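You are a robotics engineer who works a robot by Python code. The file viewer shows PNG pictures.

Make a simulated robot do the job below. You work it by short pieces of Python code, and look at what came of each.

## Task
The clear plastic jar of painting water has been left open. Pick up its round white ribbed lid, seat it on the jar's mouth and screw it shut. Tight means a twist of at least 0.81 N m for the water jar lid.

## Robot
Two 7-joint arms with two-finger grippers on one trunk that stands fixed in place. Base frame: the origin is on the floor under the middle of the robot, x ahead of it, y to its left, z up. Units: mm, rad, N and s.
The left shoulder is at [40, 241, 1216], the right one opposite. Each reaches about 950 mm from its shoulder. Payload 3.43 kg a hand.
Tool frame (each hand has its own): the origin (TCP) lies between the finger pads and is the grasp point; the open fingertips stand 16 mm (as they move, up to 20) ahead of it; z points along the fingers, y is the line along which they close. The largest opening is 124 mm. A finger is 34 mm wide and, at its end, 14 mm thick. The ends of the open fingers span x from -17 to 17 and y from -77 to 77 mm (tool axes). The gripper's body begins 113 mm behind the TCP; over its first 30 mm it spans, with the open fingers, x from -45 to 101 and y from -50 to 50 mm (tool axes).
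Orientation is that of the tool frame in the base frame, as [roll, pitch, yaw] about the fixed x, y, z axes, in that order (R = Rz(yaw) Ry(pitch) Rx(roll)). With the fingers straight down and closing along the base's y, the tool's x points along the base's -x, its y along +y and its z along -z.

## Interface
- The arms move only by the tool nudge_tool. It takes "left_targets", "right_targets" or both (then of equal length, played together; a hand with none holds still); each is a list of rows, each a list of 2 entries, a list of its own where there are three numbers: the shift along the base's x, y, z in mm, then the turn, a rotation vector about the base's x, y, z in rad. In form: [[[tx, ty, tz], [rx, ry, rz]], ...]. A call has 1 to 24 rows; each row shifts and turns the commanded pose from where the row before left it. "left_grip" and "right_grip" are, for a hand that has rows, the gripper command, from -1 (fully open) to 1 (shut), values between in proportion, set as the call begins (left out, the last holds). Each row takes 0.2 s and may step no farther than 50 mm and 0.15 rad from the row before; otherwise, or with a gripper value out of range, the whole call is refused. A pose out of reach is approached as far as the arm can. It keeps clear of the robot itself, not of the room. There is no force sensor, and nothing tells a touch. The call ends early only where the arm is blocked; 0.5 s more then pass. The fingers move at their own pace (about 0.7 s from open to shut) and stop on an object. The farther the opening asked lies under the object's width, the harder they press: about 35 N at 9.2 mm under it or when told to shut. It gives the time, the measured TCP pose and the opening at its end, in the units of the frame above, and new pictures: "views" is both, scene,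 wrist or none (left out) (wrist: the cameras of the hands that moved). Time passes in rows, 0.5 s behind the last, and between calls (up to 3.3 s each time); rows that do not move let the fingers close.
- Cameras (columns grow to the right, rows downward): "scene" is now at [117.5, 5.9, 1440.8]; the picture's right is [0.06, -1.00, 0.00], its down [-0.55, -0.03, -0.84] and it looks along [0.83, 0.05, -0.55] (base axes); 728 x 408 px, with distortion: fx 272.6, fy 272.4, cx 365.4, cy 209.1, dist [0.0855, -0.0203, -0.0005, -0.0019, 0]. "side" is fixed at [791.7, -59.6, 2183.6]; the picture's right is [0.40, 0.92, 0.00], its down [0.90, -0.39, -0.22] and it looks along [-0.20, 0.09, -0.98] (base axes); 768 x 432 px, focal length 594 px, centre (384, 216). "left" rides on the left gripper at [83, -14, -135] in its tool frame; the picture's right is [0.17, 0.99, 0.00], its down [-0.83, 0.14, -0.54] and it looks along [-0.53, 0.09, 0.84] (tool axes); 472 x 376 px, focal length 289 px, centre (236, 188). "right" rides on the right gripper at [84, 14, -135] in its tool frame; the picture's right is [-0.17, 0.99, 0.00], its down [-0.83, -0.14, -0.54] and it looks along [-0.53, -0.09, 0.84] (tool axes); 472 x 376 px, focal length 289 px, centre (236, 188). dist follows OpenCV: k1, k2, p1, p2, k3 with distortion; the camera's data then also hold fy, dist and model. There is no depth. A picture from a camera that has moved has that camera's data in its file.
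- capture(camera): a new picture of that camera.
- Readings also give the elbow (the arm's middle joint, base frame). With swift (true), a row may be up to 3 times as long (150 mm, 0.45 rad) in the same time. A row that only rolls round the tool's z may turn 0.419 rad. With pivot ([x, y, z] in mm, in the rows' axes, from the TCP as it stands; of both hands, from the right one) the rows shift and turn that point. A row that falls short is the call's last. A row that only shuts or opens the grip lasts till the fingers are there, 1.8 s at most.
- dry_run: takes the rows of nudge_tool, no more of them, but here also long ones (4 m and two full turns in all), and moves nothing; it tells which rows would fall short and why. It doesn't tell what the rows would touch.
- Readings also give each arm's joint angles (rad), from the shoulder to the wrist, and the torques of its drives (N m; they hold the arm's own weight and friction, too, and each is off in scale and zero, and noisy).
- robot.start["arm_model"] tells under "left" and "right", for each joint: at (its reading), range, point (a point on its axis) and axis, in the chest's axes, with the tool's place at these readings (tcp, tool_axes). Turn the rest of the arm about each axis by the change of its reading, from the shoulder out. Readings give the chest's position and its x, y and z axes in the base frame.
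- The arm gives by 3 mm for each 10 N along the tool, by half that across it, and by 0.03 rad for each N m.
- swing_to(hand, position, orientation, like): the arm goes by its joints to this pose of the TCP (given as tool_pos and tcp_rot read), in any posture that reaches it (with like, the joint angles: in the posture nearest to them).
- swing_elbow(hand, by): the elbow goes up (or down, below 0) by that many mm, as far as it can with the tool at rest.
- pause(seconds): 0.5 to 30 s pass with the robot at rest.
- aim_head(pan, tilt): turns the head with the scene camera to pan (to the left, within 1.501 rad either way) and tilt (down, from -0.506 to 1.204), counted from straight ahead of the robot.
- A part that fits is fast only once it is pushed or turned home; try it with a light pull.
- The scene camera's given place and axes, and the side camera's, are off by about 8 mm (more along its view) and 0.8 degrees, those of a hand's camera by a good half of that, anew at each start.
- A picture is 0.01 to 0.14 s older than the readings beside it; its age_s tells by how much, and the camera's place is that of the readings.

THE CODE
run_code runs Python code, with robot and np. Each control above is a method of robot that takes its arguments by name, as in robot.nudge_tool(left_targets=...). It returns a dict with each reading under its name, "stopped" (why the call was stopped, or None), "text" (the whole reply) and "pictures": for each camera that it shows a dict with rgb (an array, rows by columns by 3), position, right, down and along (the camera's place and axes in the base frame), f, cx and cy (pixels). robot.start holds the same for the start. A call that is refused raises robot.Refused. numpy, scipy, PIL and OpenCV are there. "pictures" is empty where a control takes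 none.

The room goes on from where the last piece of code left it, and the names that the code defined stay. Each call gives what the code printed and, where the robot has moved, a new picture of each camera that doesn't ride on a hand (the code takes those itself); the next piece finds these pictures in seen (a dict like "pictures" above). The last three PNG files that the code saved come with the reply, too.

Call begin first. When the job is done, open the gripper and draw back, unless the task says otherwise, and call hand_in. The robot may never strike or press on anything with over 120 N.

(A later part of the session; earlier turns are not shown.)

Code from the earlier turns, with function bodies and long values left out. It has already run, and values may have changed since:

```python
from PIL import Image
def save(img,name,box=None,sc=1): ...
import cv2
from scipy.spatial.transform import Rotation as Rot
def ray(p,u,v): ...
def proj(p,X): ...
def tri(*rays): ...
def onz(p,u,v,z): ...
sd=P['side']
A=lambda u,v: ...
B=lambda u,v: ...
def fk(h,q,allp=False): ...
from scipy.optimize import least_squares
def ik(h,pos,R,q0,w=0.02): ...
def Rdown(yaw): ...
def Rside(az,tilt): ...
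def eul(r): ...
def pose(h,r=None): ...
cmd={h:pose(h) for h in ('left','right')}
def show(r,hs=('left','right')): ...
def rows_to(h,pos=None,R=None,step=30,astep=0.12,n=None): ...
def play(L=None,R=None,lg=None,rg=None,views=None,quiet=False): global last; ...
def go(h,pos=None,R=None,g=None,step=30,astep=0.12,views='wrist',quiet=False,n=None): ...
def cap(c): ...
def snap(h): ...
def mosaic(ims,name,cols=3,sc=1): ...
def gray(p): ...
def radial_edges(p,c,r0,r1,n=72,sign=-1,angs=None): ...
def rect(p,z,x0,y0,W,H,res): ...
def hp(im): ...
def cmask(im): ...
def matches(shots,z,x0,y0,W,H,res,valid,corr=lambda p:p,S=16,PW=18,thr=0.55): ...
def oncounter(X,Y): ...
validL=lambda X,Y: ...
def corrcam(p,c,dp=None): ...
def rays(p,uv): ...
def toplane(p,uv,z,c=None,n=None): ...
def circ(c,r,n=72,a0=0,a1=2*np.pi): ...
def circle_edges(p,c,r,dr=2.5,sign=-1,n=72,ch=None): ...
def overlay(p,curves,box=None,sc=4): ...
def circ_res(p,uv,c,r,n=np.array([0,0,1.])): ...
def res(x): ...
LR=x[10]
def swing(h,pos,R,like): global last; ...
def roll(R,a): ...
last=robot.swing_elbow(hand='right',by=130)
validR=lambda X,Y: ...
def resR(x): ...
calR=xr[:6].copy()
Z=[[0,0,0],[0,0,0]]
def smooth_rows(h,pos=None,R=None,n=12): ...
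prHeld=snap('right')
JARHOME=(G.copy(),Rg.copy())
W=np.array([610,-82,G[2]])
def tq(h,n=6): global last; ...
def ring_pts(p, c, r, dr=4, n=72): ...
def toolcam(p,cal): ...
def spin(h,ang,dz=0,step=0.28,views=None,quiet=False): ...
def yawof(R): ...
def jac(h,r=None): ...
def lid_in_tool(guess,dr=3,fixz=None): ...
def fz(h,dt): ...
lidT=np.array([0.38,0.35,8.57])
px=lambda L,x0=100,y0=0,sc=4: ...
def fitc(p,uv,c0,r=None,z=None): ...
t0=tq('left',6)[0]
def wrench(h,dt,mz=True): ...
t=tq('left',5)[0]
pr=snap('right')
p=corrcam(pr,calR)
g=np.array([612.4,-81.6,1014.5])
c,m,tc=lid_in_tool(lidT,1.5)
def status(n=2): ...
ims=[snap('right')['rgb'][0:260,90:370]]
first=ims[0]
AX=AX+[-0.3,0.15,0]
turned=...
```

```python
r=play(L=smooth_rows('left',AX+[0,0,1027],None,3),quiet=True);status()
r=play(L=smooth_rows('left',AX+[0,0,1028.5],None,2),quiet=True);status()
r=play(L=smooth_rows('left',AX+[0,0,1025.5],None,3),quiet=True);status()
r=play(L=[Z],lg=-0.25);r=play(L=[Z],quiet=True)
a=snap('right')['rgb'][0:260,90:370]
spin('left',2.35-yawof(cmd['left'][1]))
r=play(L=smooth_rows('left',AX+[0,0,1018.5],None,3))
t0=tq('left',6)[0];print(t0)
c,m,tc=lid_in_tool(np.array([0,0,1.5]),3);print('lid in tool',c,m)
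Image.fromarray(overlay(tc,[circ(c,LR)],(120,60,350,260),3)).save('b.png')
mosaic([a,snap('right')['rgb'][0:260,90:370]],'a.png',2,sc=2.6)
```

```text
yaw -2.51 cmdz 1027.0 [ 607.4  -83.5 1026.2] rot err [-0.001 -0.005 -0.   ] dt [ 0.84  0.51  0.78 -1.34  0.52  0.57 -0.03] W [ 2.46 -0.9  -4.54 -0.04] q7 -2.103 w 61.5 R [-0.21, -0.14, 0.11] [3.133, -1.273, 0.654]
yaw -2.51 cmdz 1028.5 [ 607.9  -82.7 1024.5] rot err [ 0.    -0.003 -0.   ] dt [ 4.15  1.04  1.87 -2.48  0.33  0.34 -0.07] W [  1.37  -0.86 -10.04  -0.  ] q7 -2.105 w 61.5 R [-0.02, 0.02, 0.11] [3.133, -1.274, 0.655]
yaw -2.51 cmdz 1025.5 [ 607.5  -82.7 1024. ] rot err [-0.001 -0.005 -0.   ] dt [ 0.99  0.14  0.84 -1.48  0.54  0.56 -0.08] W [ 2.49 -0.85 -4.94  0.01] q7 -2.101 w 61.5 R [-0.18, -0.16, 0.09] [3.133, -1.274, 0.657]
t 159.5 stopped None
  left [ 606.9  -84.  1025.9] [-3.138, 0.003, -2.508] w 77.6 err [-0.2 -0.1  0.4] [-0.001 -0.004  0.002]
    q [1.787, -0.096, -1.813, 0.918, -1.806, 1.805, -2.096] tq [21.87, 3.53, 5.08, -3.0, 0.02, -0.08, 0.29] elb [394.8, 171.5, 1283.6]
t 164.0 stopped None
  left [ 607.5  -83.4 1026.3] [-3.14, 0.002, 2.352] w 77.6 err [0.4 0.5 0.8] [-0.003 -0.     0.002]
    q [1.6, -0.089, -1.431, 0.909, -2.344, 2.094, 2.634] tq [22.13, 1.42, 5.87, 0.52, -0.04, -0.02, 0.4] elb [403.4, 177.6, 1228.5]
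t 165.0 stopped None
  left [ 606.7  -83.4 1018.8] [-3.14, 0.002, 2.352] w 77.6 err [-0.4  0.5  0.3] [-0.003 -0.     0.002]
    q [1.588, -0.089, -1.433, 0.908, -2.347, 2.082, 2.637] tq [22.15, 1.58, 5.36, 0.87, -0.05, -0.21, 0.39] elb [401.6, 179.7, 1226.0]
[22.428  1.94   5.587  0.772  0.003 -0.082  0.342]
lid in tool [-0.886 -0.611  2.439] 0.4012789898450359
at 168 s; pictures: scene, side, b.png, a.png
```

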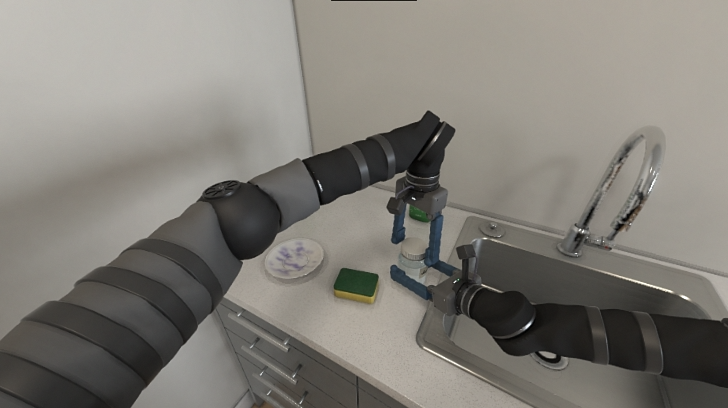

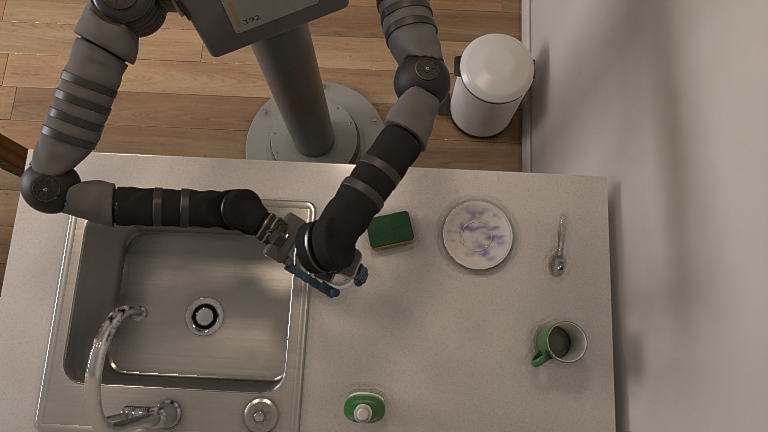

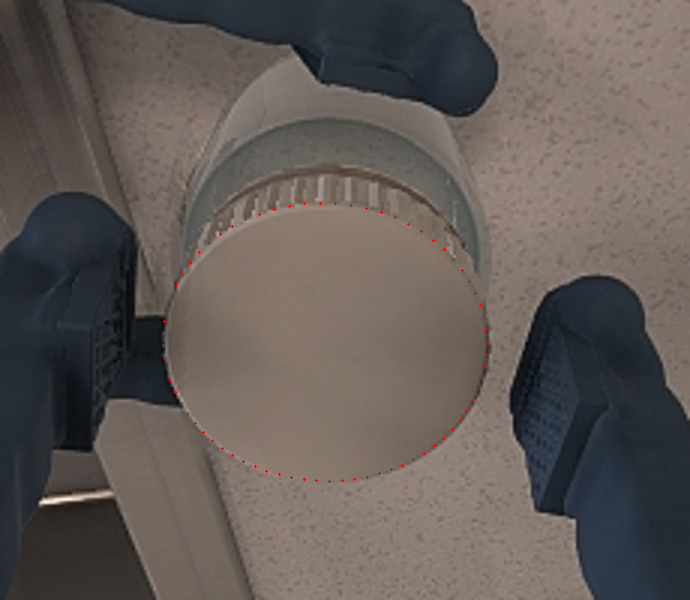

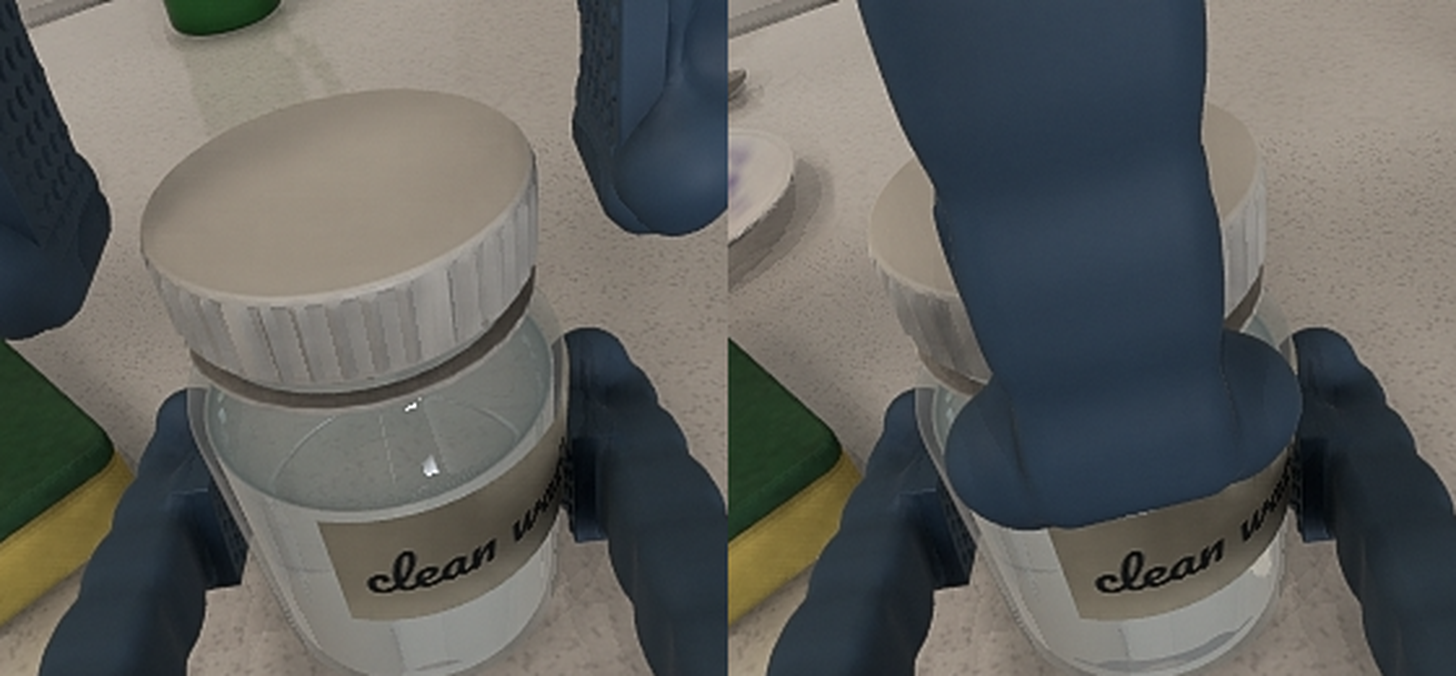

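```python
r=play(L=smooth_rows('left',AX+[-0.3,-0.5,1018.5],None,1),quiet=True)
r=play(L=[Z],lg=1.0);r=play(L=[Z],quiet=True)
status()
for k in range(10):
    spin('left',-0.25,dz=-0.14,step=0.13,quiet=True);turned+=0.25
    d=status()
    if abs(d[6])>0.2: break
print('turned',turned)
save(snap('right')['rgb'],'a.png',(90,0,370,260),3)
```

```text
t 169.6 stopped None
  left [ 606.7  -83.8 1018.1] [-3.14, 0.002, 2.352] w 61.3 err [-0.1  0.6 -0.4] [-0.003 -0.     0.002]
    q [1.588, -0.089, -1.431, 0.913, -2.347, 2.082, 2.642] tq [22.03, 1.81, 5.88, 1.11, 0.23, 0.07, 0.35] elb [402.2, 178.3, 1225.6]
yaw 2.35 cmdz 1018.5 [ 606.7  -83.8 1018.1] rot err [-0.003 -0.     0.002] dt [-0.14 -0.6   0.16  0.21  0.18  0.18  0.01] W [ 0.86  0.15 -0.15 -0.01] q7 2.642 w 61.3 R [-0.33, -0.18, 0.05] [3.139, -1.271, 0.648]
yaw 2.10 cmdz 1018.4 [ 606.8  -83.8 1018. ] rot err [-0.002 -0.    -0.   ] dt [-1.71 -0.15 -0.55  0.07  0.24  0.23 -0.05] W [ 1.18 -0.21  2.42  0.04] q7 2.407 w 61.3 R [-0.23, -0.04, 0.13] [3.139, -1.271, 0.646]
yaw 1.85 cmdz 1018.2 [ 606.6  -83.7 1017.9] rot err [-0.002 -0.002 -0.004] dt [-1.98 -1.08 -0.7   0.6   0.59  0.72 -0.08] W [ 3.43 -0.88  2.3   0.07] q7 2.155 w 61.3 R [-0.25, -0.18, 0.12] [3.136, -1.273, 0.651]
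yaw 1.60 cmdz 1018.1 [ 606.6  -83.9 1017.7] rot err [-0.001 -0.002  0.005] dt [-2.22 -1.61 -0.31  0.73  0.71  0.41 -0.06] W [2.58 1.19 2.84 0.06] q7 1.925 w 61.3 R [-0.1, -0.07, 0.07] [3.139, -1.276, 0.649]
yaw 1.35 cmdz 1017.9 [ 606.7  -84.  1018.4] rot err [-0.    -0.002  0.001] dt [-2.3  -1.76 -0.24  0.5   0.76  0.41 -0.09] W [2.67 1.27 2.83 0.07] q7 1.684 w 61.3 R [-0.11, 0.01, 0.06] [3.139, -1.276, 0.649]
yaw 1.10 cmdz 1017.8 [ 606.7  -84.1 1018.2] rot err [-0.003 -0.     0.017] dt [-1.59  0.03 -0.94 -0.19  0.15  0.19 -0.61] W [ 1.65 -2.24  1.98  0.58] q7 1.459 w 61.3 R [-0.35, -0.14, -0.03] [3.132, -1.273, 0.639]
turned 4.41
at 181 s; pictures: scene, side, a.png
```

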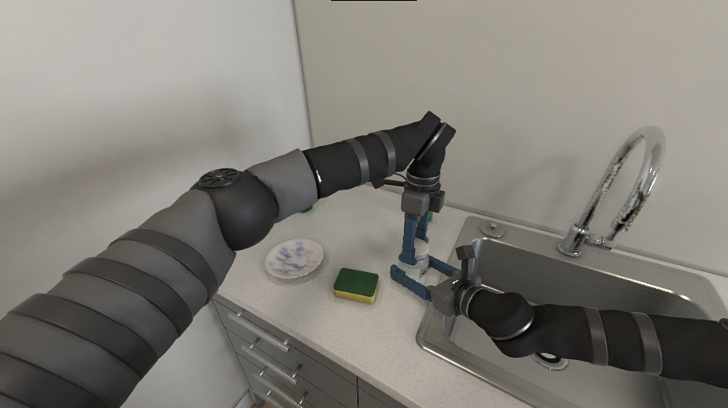

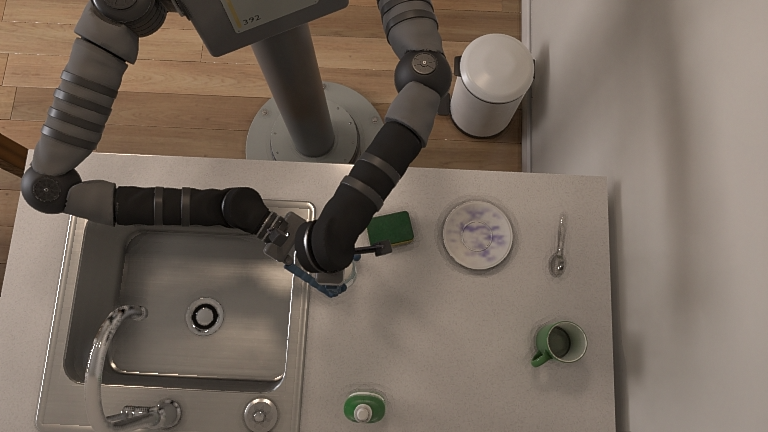

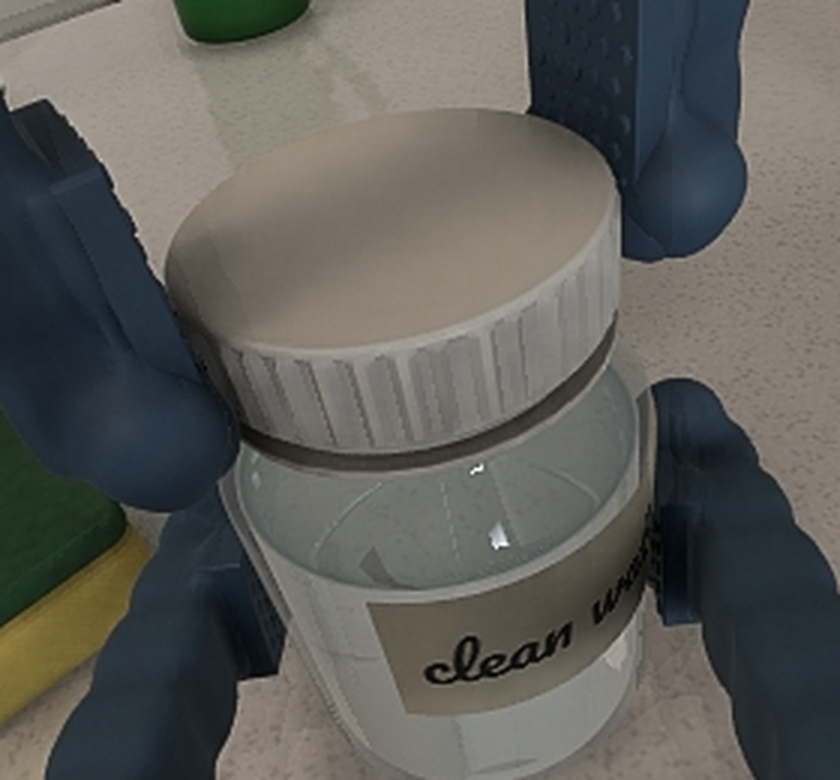

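```python
def shift(a,b,box):
    x0,y0,x1,y1=box;A=hp(a)[y0:y1,x0:x1];Bb=hp(b)[y0-8:y1+8,x0-8:x1+8]
    c=cv2.matchTemplate(Bb,A,cv2.TM_CCOEFF_NORMED);j,i=np.unravel_index(c.argmax(),c.shape)
    if min(i,j)<1 or max(i,j)>15: return (i-8,j-8,'edge')
    return (round(i-8+.5*(c[j,i-1]-c[j,i+1])/(c[j,i-1]-2*c[j,i]+c[j,i+1]),2),round(j-8+.5*(c[j-1,i]-c[j+1,i])/(c[j-1,i]-2*c[j,i]+c[j+1,i]),2),round(float(c[j,i]),2))
refR=snap('right')['rgb'];refL=snap('left')['rgb']
print('label vs pick-up',shift(prHeld['rgb'],refR,(225,205,285,235)))
for k in range(10):
    spin('left',-0.03,dz=-0.015,quiet=True);turned+=0.03
    d=status(4);a=snap('right')['rgb'];b=snap('left')['rgb']
    print('   label',shift(refR,a,(225,205,285,235)),'ribs in R',shift(refR,a,(195,120,245,145)),'ribs in L',shift(refL,b,(210,118,250,127)))
    if abs(d[6])>1.12: break
print(turned)
mosaic([refR[0:260,90:370],a[0:260,90:370]],'a.png',2,sc=2.6)
mosaic([refL[70:250,140:320],b[70:250,140:320]],'b.png',2,sc=4)
```

```text
label vs pick-up (np.float64(0.22), np.float64(-0.06), 0.95)
yaw 1.07 cmdz 1017.8 [ 606.8  -84.2 1018.2] rot err [-0.     0.002  0.022] dt [-1.68 -0.23 -0.9  -0.15  0.17  0.09 -0.65] W [ 1.43 -1.75  2.19  0.62] q7 1.435 w 61.3 R [-0.28, -0.07, -0.06] [3.137, -1.272, 0.633]
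   label (np.float64(-0.0), np.float64(-0.0), 1.0) ribs in R (np.float64(-1.86), np.float64(-0.2), 0.95) ribs in L (np.float64(-0.01), np.float64(-0.02), 0.99)
yaw 1.04 cmdz 1017.8 [ 606.6  -84.3 1018.2] rot err [-0.     0.002  0.025] dt [-2.08 -0.58 -0.89  0.37  0.46  0.34 -0.78] W [ 2.92 -1.96  2.33  0.75] q7 1.408 w 61.3 R [-0.26, 0.01, -0.08] [3.133, -1.272, 0.632]
   label (np.float64(-0.01), np.float64(-0.0), 1.0) ribs in R (np.float64(-3.91), np.float64(-0.03), 0.92) ribs in L (np.float64(0.01), np.float64(-0.01), 1.0)
yaw 1.01 cmdz 1017.8 [ 606.8  -84.4 1018.1] rot err [-0.001  0.002  0.028] dt [-1.62 -0.26 -0.9   0.12  0.19 -0.04 -0.86] W [ 1.39 -1.64  2.17  0.84] q7 1.381 w 61.3 R [-0.4, -0.04, -0.17] [3.137, -1.272, 0.628]
   label (np.float64(-0.01), np.float64(-0.01), 1.0) ribs in R (np.float64(-5.93), np.float64(0.0), 0.88) ribs in L (np.float64(-0.0), np.float64(-0.02), 0.99)
yaw 0.98 cmdz 1017.7 [ 607.   -84.4 1018.1] rot err [-0.     0.003  0.031] dt [ 0.07 -0.48  0.06 -0.16  0.12 -0.24 -0.93] W [ 0.67 -1.15 -0.75  0.9 ] q7 1.353 w 61.3 R [-0.31, 0.18, -0.14] [3.138, -1.269, 0.622]
   label (np.float64(-0.02), np.float64(-0.01), 1.0) ribs in R (np.int64(-8), np.int64(0), 'edge') ribs in L (np.float64(-0.05), np.float64(-0.0), 0.99)
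yaw 0.95 cmdz 1017.7 [ 607.1  -84.5 1018.1] rot err [0.    0.004 0.032] dt [ 0.09 -0.39  0.15 -0.02  0.07 -0.37 -1.04] W [ 0.36 -1.04 -0.78  1.01] q7 1.323 w 61.3 R [-0.46, 0.3, -0.13] [3.141, -1.271, 0.617]
   label (np.float64(-0.02), np.float64(-0.01), 1.0) ribs in R (np.float64(3.06), np.float64(-0.37), 0.56) ribs in L (np.float64(-0.09), np.float64(0.0), 0.99)
yaw 0.92 cmdz 1017.7 [ 607.2  -84.2 1018.1] rot err [ 0.    -0.001  0.032] dt [-0.39 -1.32  0.43  0.5   0.64  0.12 -1.05] W [ 2.91 -0.81 -0.98  1.01] q7 1.299 w 60.6 R [-0.45, 0.33, -0.13] [3.136, -1.272, 0.62]
   label (np.float64(-0.03), np.float64(-0.0), 1.0) ribs in R (np.float64(2.18), np.float64(-0.48), 0.59) ribs in L (np.float64(-0.79), np.float64(0.8), 0.94)
yaw 0.89 cmdz 1017.7 [ 607.9  -84.1 1018.1] rot err [ 0.003 -0.001  0.028] dt [-0.35 -1.66  0.56  0.53  0.63 -0.08 -0.89] W [ 2.05  0.58 -0.63  0.86] q7 1.267 w 60.6 R [-0.42, 0.23, -0.19] [3.14, -1.274, 0.622]
   label (np.float64(-0.03), np.float64(-0.0), 1.0) ribs in R (np.float64(1.94), np.float64(-0.51), 0.58) ribs in L (np.float64(-1.89), np.float64(-0.32), 0.82)
yaw 0.86 cmdz 1017.7 [ 605.7  -84.  1018.2] rot err [-0.001 -0.003  0.025] dt [-0.36 -0.65  0.37  0.05  0.49  0.23 -0.74] W [ 2.54 -1.2  -1.03  0.7 ] q7 1.239 w 60.2 R [-0.43, 0.06, -0.1] [3.135, -1.272, 0.632]
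   label (np.float64(-0.04), np.float64(-0.01), 1.0) ribs in R (np.float64(1.99), np.float64(-0.6), 0.58) ribs in L (np.float64(1.69), np.float64(-1.03), 0.81)
yaw 0.83 cmdz 1017.7 [ 606.1  -83.9 1018.2] rot err [ 0.001 -0.     0.028] dt [-0.25 -0.83  0.3   0.24  0.44 -0.04 -0.9 ] W [ 1.83 -0.56 -0.76  0.87] q7 1.213 w 60.0 R [-0.47, 0.01, -0.08] [3.138, -1.272, 0.624]
   label (np.float64(-0.04), np.float64(-0.0), 1.0) ribs in R (np.float64(2.18), np.float64(-0.48), 0.58) ribs in L (np.float64(0.74), np.float64(-0.54), 0.77)
yaw 0.80 cmdz 1017.6 [ 606.5  -82.9 1019.1] rot err [ 0.001 -0.003  0.031] dt [-0.31 -0.98  0.2   0.54  0.52  0.09 -1.03] W [ 2.61 -1.11 -0.83  1.  ] q7 1.189 w 60.0 R [-0.51, 0.37, -0.16] [3.133, -1.273, 0.622]
   label (np.float64(-0.05), np.float64(-0.0), 1.0) ribs in R (np.float64(2.14), np.float64(-0.39), 0.59) ribs in L (np.float64(0.71), np.float64(-0.13), 0.89)
4.710000000000003
at 207 s; pictures: scene, side, a.png, b.png
```

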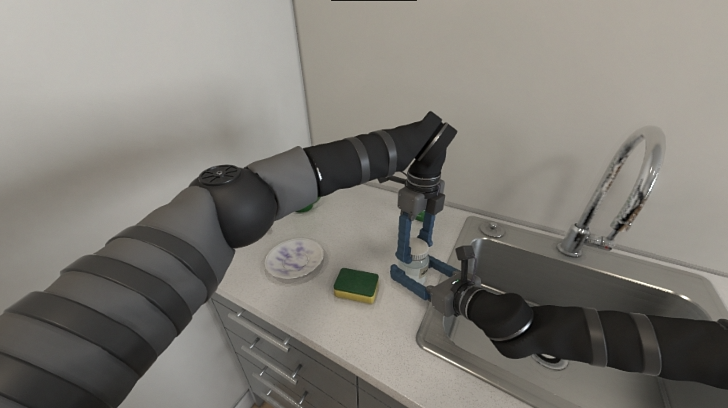

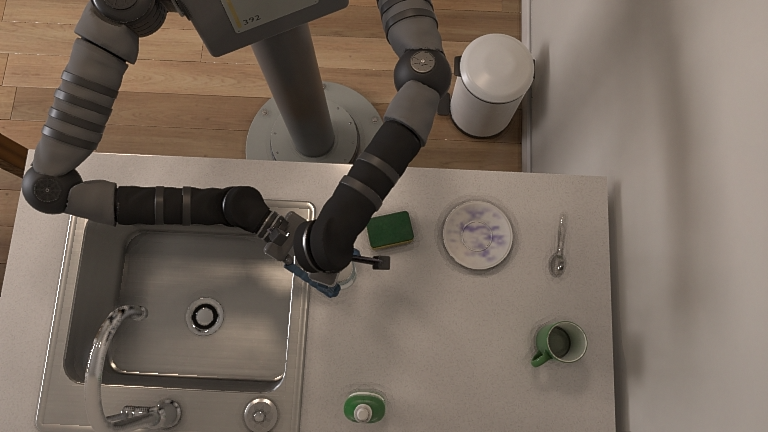

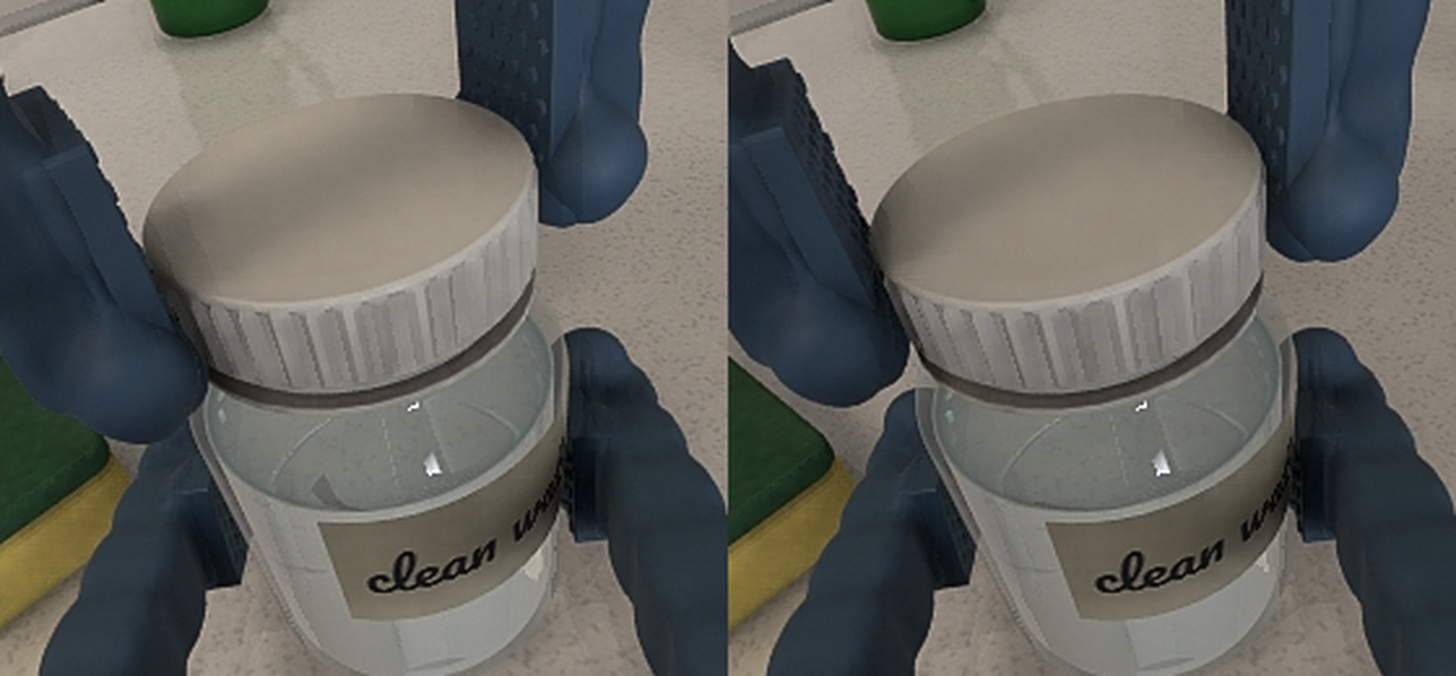

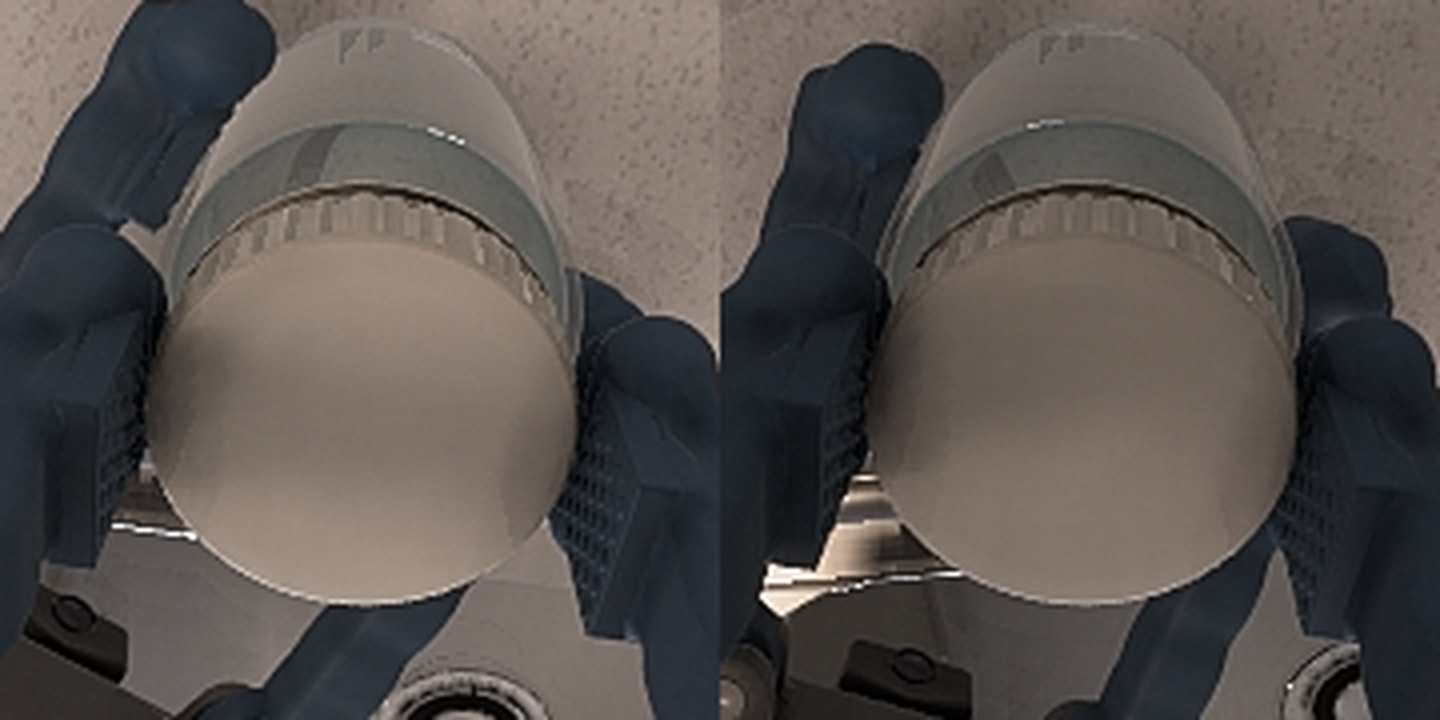

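```python
spin('left',0.045,quiet=True);status(3)
r=play(L=[Z],lg=-0.3);r=play(L=[Z],quiet=True)
status(4)
r=play(L=smooth_rows('left',AX+[0,0,1075],None,6))
pr=snap('right');pl=snap('left')
print('ribs vs tight',shift(a,pr['rgb'],(195,120,245,145)),'label',shift(a,pr['rgb'],(225,205,285,235)))
save(pr['rgb'],'a.png',(120,10,320,180),6)
save(prHeld['rgb'],'b.png',(120,10,320,180),6)
```

```text
yaw 0.84 cmdz 1017.6 [ 606.6  -82.6 1019.1] rot err [ 0.003 -0.003  0.012] dt [-0.13 -0.41  0.15 -0.73  0.25 -0.05 -0.37] W [ 0.63 -0.05 -0.46  0.33] q7 1.208 w 60.0 R [-0.4, -0.04, 0.02] [3.137, -1.271, 0.639]
t 209.3 stopped None
  left [ 606.3  -82.8 1019.2] [-3.14, -0.002, 0.847] w 80.1 err [-0.5  1.6  1.6] [ 0.003 -0.     0.002]
    q [1.66, -0.089, -1.585, 0.909, -2.135, 1.965, 1.203] tq [22.94, 2.97, 5.4, -0.32, 0.01, -0.22, 0.33] elb [401.4, 177.2, 1249.8]
yaw 0.84 cmdz 1017.6 [ 606.5  -82.6 1019.2] rot err [ 0.005 -0.004  0.001] dt [ 0.    0.59 -0.01 -1.43 -0.03 -0.04 -0.01] W [-0.39 -0.48 -0.43 -0.03] q7 1.201 w 80.1 R [-0.31, 0.01, 0.04] [3.14, -1.27, 0.651]
t 213.5 stopped None
  left [ 606.2  -84.5 1076.2] [-3.141, -0.006, 0.844] w 80.1 err [-0.9 -0.6  1.2] [ 0.005 -0.004 -0.001]
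    q [1.761, -0.106, -1.588, 0.864, -2.093, 2.049, 1.133] tq [22.62, 3.36, 5.02, -1.04, 0.04, -0.06, 0.32] elb [395.0, 171.2, 1284.4]
ribs vs tight (np.float64(0.15), np.float64(-0.83), 0.94) label (np.float64(0.01), np.float64(-0.01), 1.0)
at 214 s; pictures: scene, side, a.png, b.png
```

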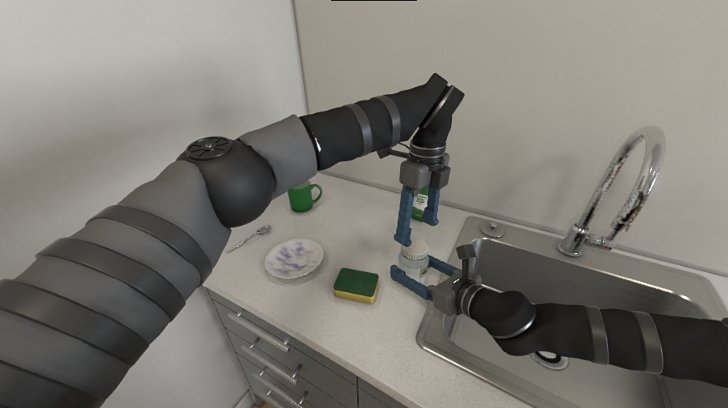

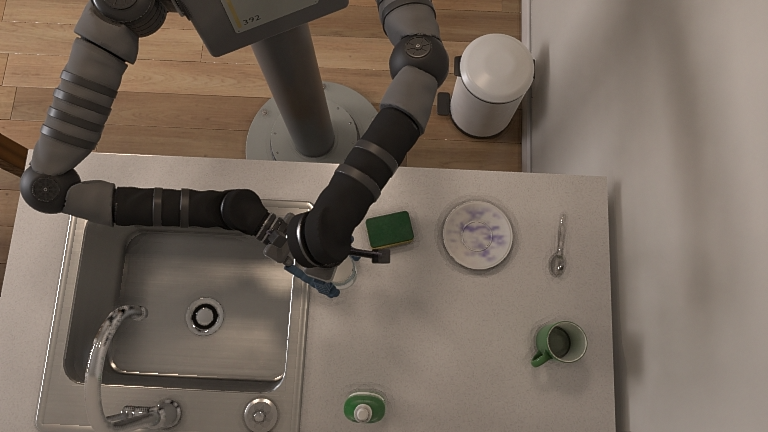

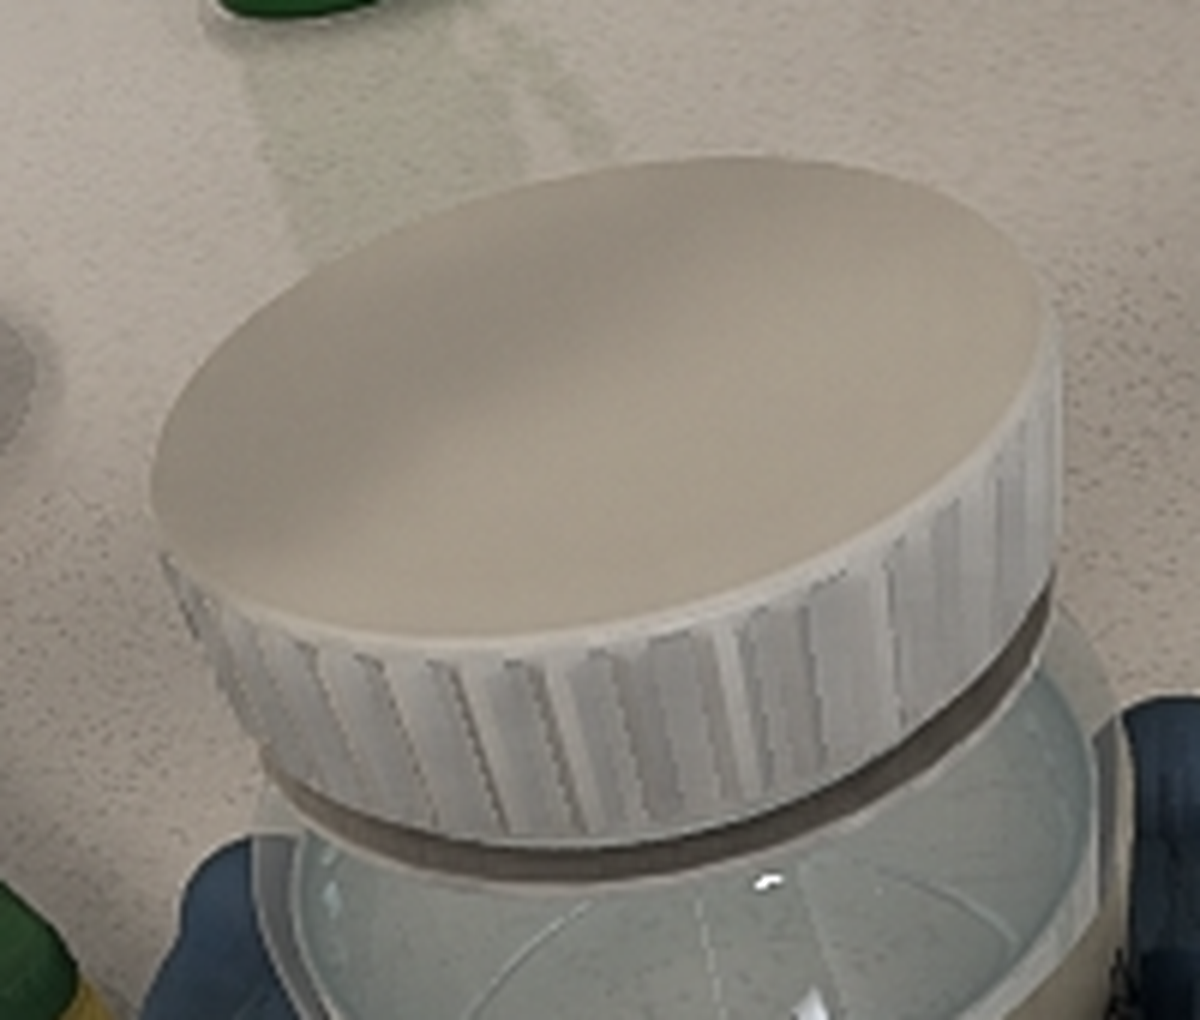

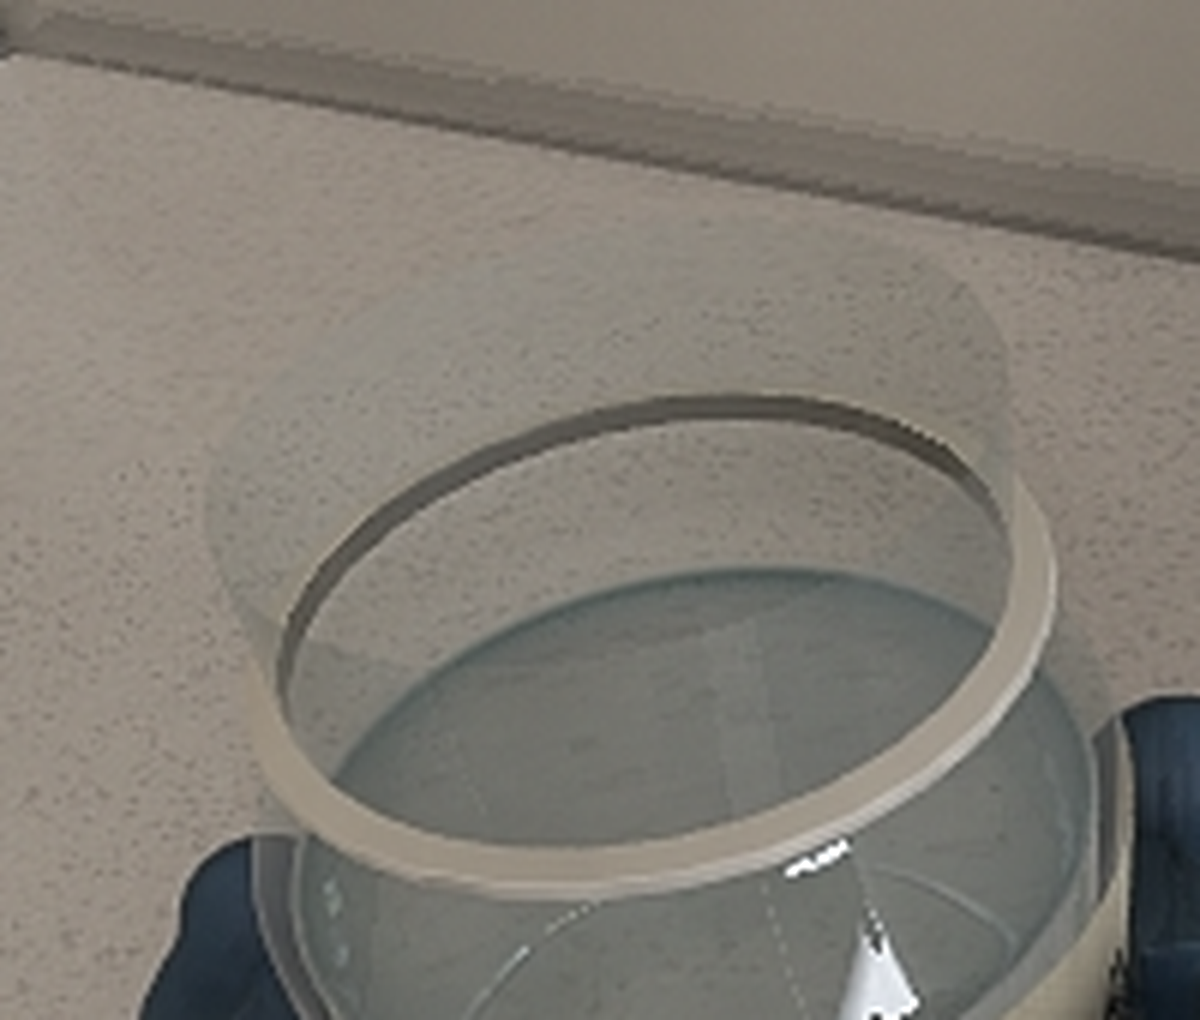

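```python
p=corrcam(pr,calR)
P6=lambda L:px(L,120,10,6)
ringO=P6([(250,720),(270,775),(330,838),(420,872),(550,886),(700,868),(850,815),(960,740),(1030,655),(1052,580),(1040,520)])
ringI=P6([(290,720),(330,780),(420,826),(550,846),(700,828),(850,775),(950,702),(1005,600),(1013,560),(900,420),(740,394),(600,408),(450,456),(340,545),(280,650)])
neck=P6([(204,505),(225,435),(300,362),(400,300),(500,260),(600,233),(800,220),(900,245),(970,300),(1005,370)])
ltop=P6([(150,485),(175,405),(250,320),(350,248),(500,190),(650,160),(750,156),(850,168),(950,205),(1020,262),(1048,320),(200,582),(300,627),(450,643),(600,628),(750,591),(900,520),(1000,425)])
lbot=P6([(265,765),(340,805),(440,833),(550,838),(700,820),(850,768),(950,700),(1030,605)])
def fit5(uv,c0,r):
    so=least_squares(lambda x:circ_res(p,uv,x[:3],r,np.array([x[3],x[4],1])),np.r_[c0,0,0]);return so.x,np.std(so.fun)
lt,sd_=fit5(ltop,[612,-81,1014],LR);print('lid top',lt,sd_)
for rr in (26.5,27,27.5): print('ring inner',rr,fit5(ringI,[612,-81,995],rr))
def onaxis(uv,c,z0):
    so=least_squares(lambda x:circ_res(p,uv,np.r_[c[:2],x[0]],x[1]),[z0,29]);return so.x,np.std(so.fun)
c=fitc(p,ltop,np.array([612,-81,1014.]),r=LR)[0];print(c)
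for n,uv,z in (('ringI',ringI,995),('ringO',ringO,995),('neck',neck,1009),('ltop',ltop,1014),('lbot',lbot,1001)): print(n,onaxis(uv,c,z))
# low view with the left camera
Rv=Rside(-0.9,0.05)
for pos,Rt in (([600,10,1080],Rot.from_rotvec([-0.5,0,0]).as_matrix()@Rdown(1.57)),([605,0,1050],Rot.from_rotvec([-0.75,0,0]).as_matrix()@Rdown(1.57))):
    print(robot.dry_run(left_targets=rows_to('left',pos,Rt))['text'],Rt[:,2],np.array(pos)+Rt@[83,-14,-135])
```

```text
lid top [ 610.999  -82.476 1013.104   -0.003   -0.002] 0.5112525166360931
ring inner 26.5 (array([608.191, -85.41 , 997.935,  -0.   ,  -0.007]), np.float64(0.35303113332731817))
ring inner 27 (array([609.674, -84.024, 996.585,  -0.   ,  -0.007]), np.float64(0.35303113334012964))
ring inner 27.5 (array([611.157, -82.638, 995.236,  -0.   ,  -0.007]), np.float64(0.35303113338353476))
[ 610.808  -82.651 1013.236   29.917]
ringI (array([995.408,  27.492]), np.float64(0.5037702903809285))
ringO (array([994.569,  30.256]), np.float64(0.3412469286483874))
neck (array([1009.657,   27.521]), np.float64(0.5419961254447576))
ltop (array([1013.236,   29.917]), np.float64(0.526748939773185))
lbot (array([999.135,  30.813]), np.float64(0.39348865854385046))
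every row is in reach [ 0.    -0.479 -0.878] [ 586.066  147.572 1158.676]
every row is in reach [ 0.    -0.682 -0.732] [ 591.066  152.76  1092.194]
at 214 s; pictures: scene, side
```

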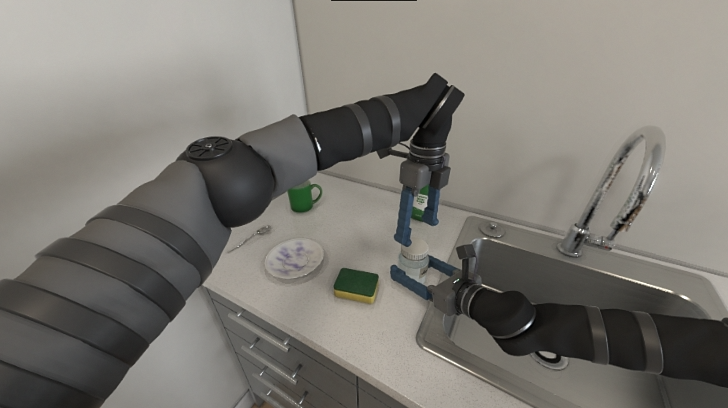

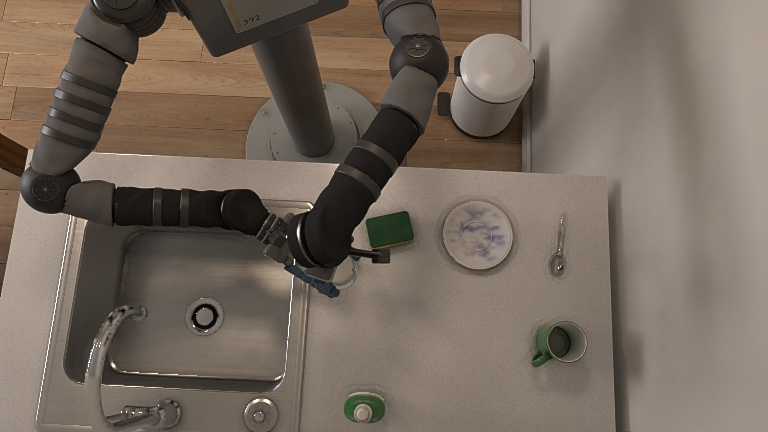

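```python
r=play(L=smooth_rows('left',AX+[0,0,1140],None,5),quiet=True)
r=go('left',[540,240,1160],Rdown(1.8),views=None)
r=play(R=smooth_rows('right',W+[0,0,25],None,6),quiet=True)
print('label',shift(pr['rgb'],snap('right')['rgb'],(225,205,285,235)))
G,Rg=JARHOME
r=play(R=smooth_rows('right',G+[0,0,25],Rg,22))
r=play(R=smooth_rows('right',G+[0,0,3],Rg,6));tR0=tq('right',4)[0];print(tR0)
for dz in (1,-0.5,-1.5):
    r=play(R=smooth_rows('right',G+[0,0,dz],None,2),quiet=True);t=tq('right',3)[0];F=fz('right',t-tR0);print(dz,last['right_tool_pos'],'Fz',F)
    if F>2: break
save(snap('right')['rgb'],'a.png',sc=2)
```

```text
t 217.9 stopped None
  left [ 539.2  239.8 1160.3] [-3.14, 0.001, 1.796] w 80.1 err [-0.8 -0.2  0.3] [-0.001  0.001 -0.004]
    q [1.897, 0.747, -1.518, 1.59, -2.171, 2.323, 1.826] tq [18.52, -0.41, 7.21, -1.91, -0.07, -0.02, 0.29] elb [315.6, 469.9, 1310.0]
label (np.float64(0.01), np.float64(-0.0), 1.0)
t 224.3 stopped None
  right [809.4 -30.4 973.5] [-3.137, -1.268, 0.241] w 68.8 err [-1.3  0.8 -0.5] [ 0.001  0.003 -0.005]
    q [1.391, 0.358, -1.773, 1.33, 0.239, -0.84, -1.241] tq [26.95, -1.87, 9.86, 0.37, -1.31, -0.31, 0.07] elb [387.5, -337.1, 1148.7]
t 225.9 stopped None
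  right [811.3 -31.5 951. ] [-3.137, -1.268, 0.241] w 68.8 err [ 0.6 -0.3 -1. ] [ 0.001  0.003 -0.005]
    q [1.349, 0.344, -1.768, 1.293, 0.18, -0.822, -1.216] tq [26.21, -0.99, 9.43, 0.19, -1.21, -0.37, 0.12] elb [382.6, -337.6, 1130.3]
[26.63  -1.022  9.398  0.445 -1.208 -0.438  0.075]
1 [810.0, -31.5, 950.6] Fz -0.0752204705985586
-0.5 [810.2, -30.5, 948.6] Fz 0.9752696217556591
-1.5 [810.2, -30.5, 948.6] Fz 5.525988661294018
at 234 s; pictures: scene, side, a.png
```

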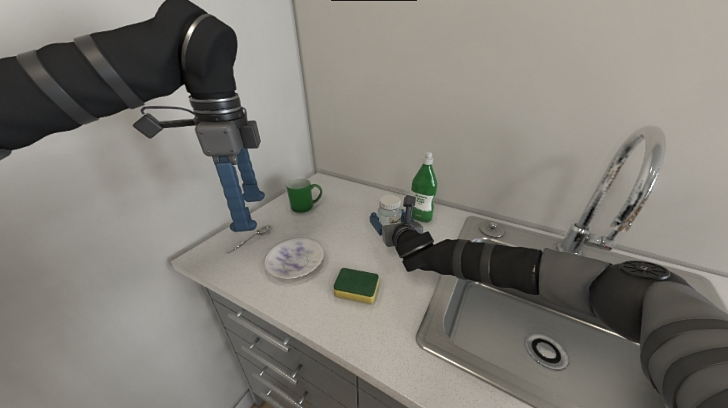

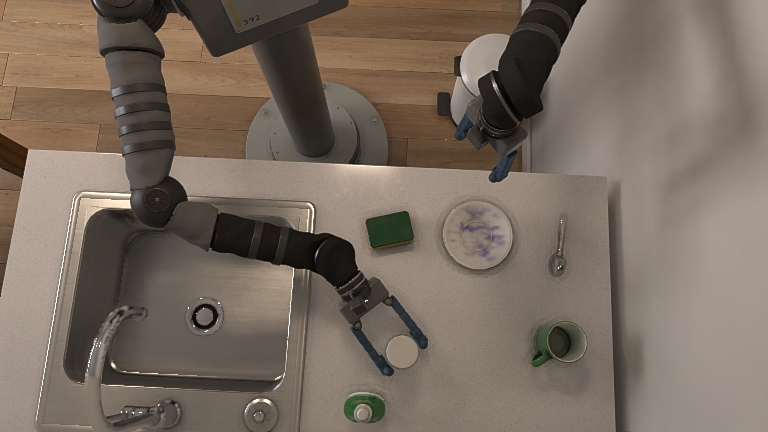

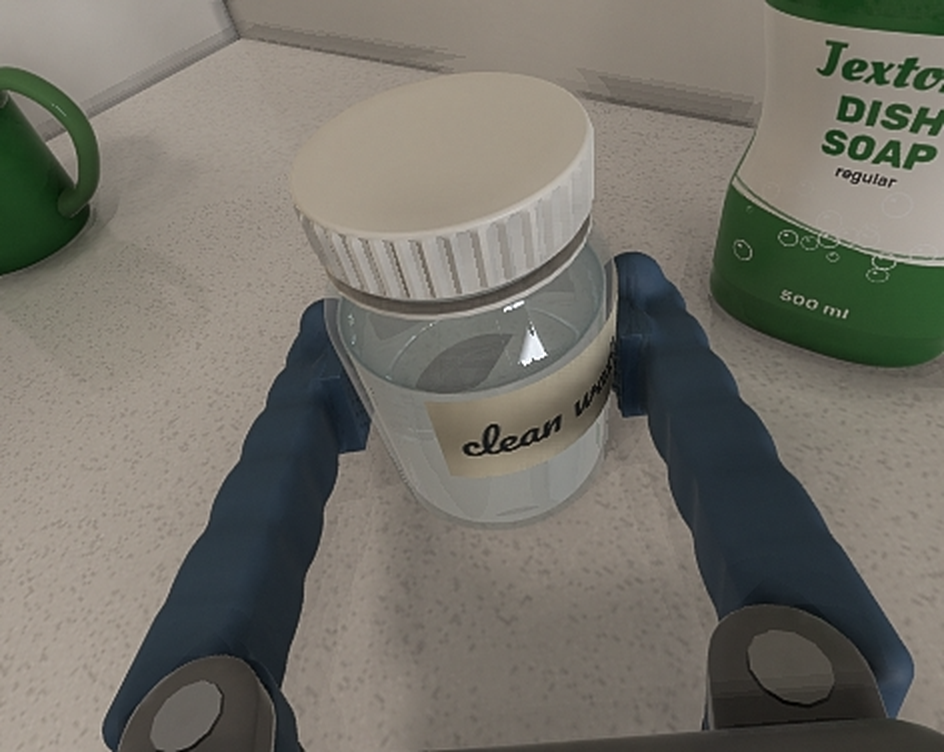

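```python
r=play(R=[Z],rg=-0.55);r=play(R=[Z],quiet=True)
assert last['right_grip_width']>88
r=play(R=smooth_rows('right',G-Rg[:,2]*95,None,10),quiet=True)
prF=snap('right')
r=play(R=smooth_rows('right',[640,-130,1090],Rside(0.4,0.35),12),rg=-1.0)
r=play(L=[Z],lg=-1.0,quiet=True)
robot.pause(seconds=3)
save(prF['rgb'],'a.png',(130,10,350,230),4)
sF=cap('side')['rgb']
mosaic([sd['rgb'][170:432,320:620],sF[170:432,320:620]],'b.png',2,sc=2.5)
save(snap('right')['rgb'],'c.png',sc=2)
```

```text
t 235.0 stopped None
  right [810.7 -30.3 946.4] [3.139, -1.271, 0.25] w 96.1 err [-0.   0.9 -1.1] [-0.001 -0.    -0.003]
    q [1.34, 0.34, -1.768, 1.285, 0.164, -0.819, -1.211] tq [24.16, -1.15, 8.22, -0.05, -0.79, -0.28, 0.08] elb [382.1, -331.1, 1126.3]
t 240.6 stopped None
  right [ 639.8 -129.8 1090.4] [-3.131, -1.223, 0.391] w 123.9 err [-0.2  0.2  0.4] [ 0.004 -0.001  0.001]
    q [1.632, 0.932, -1.773, 2.147, 0.538, -0.944, -1.445] tq [17.84, -0.88, 9.38, 0.2, -0.77, -0.2, 0.02] elb [281.5, -516.1, 1223.8]
at 245 s; pictures: scene, side, a.png, b.png, c.png
```

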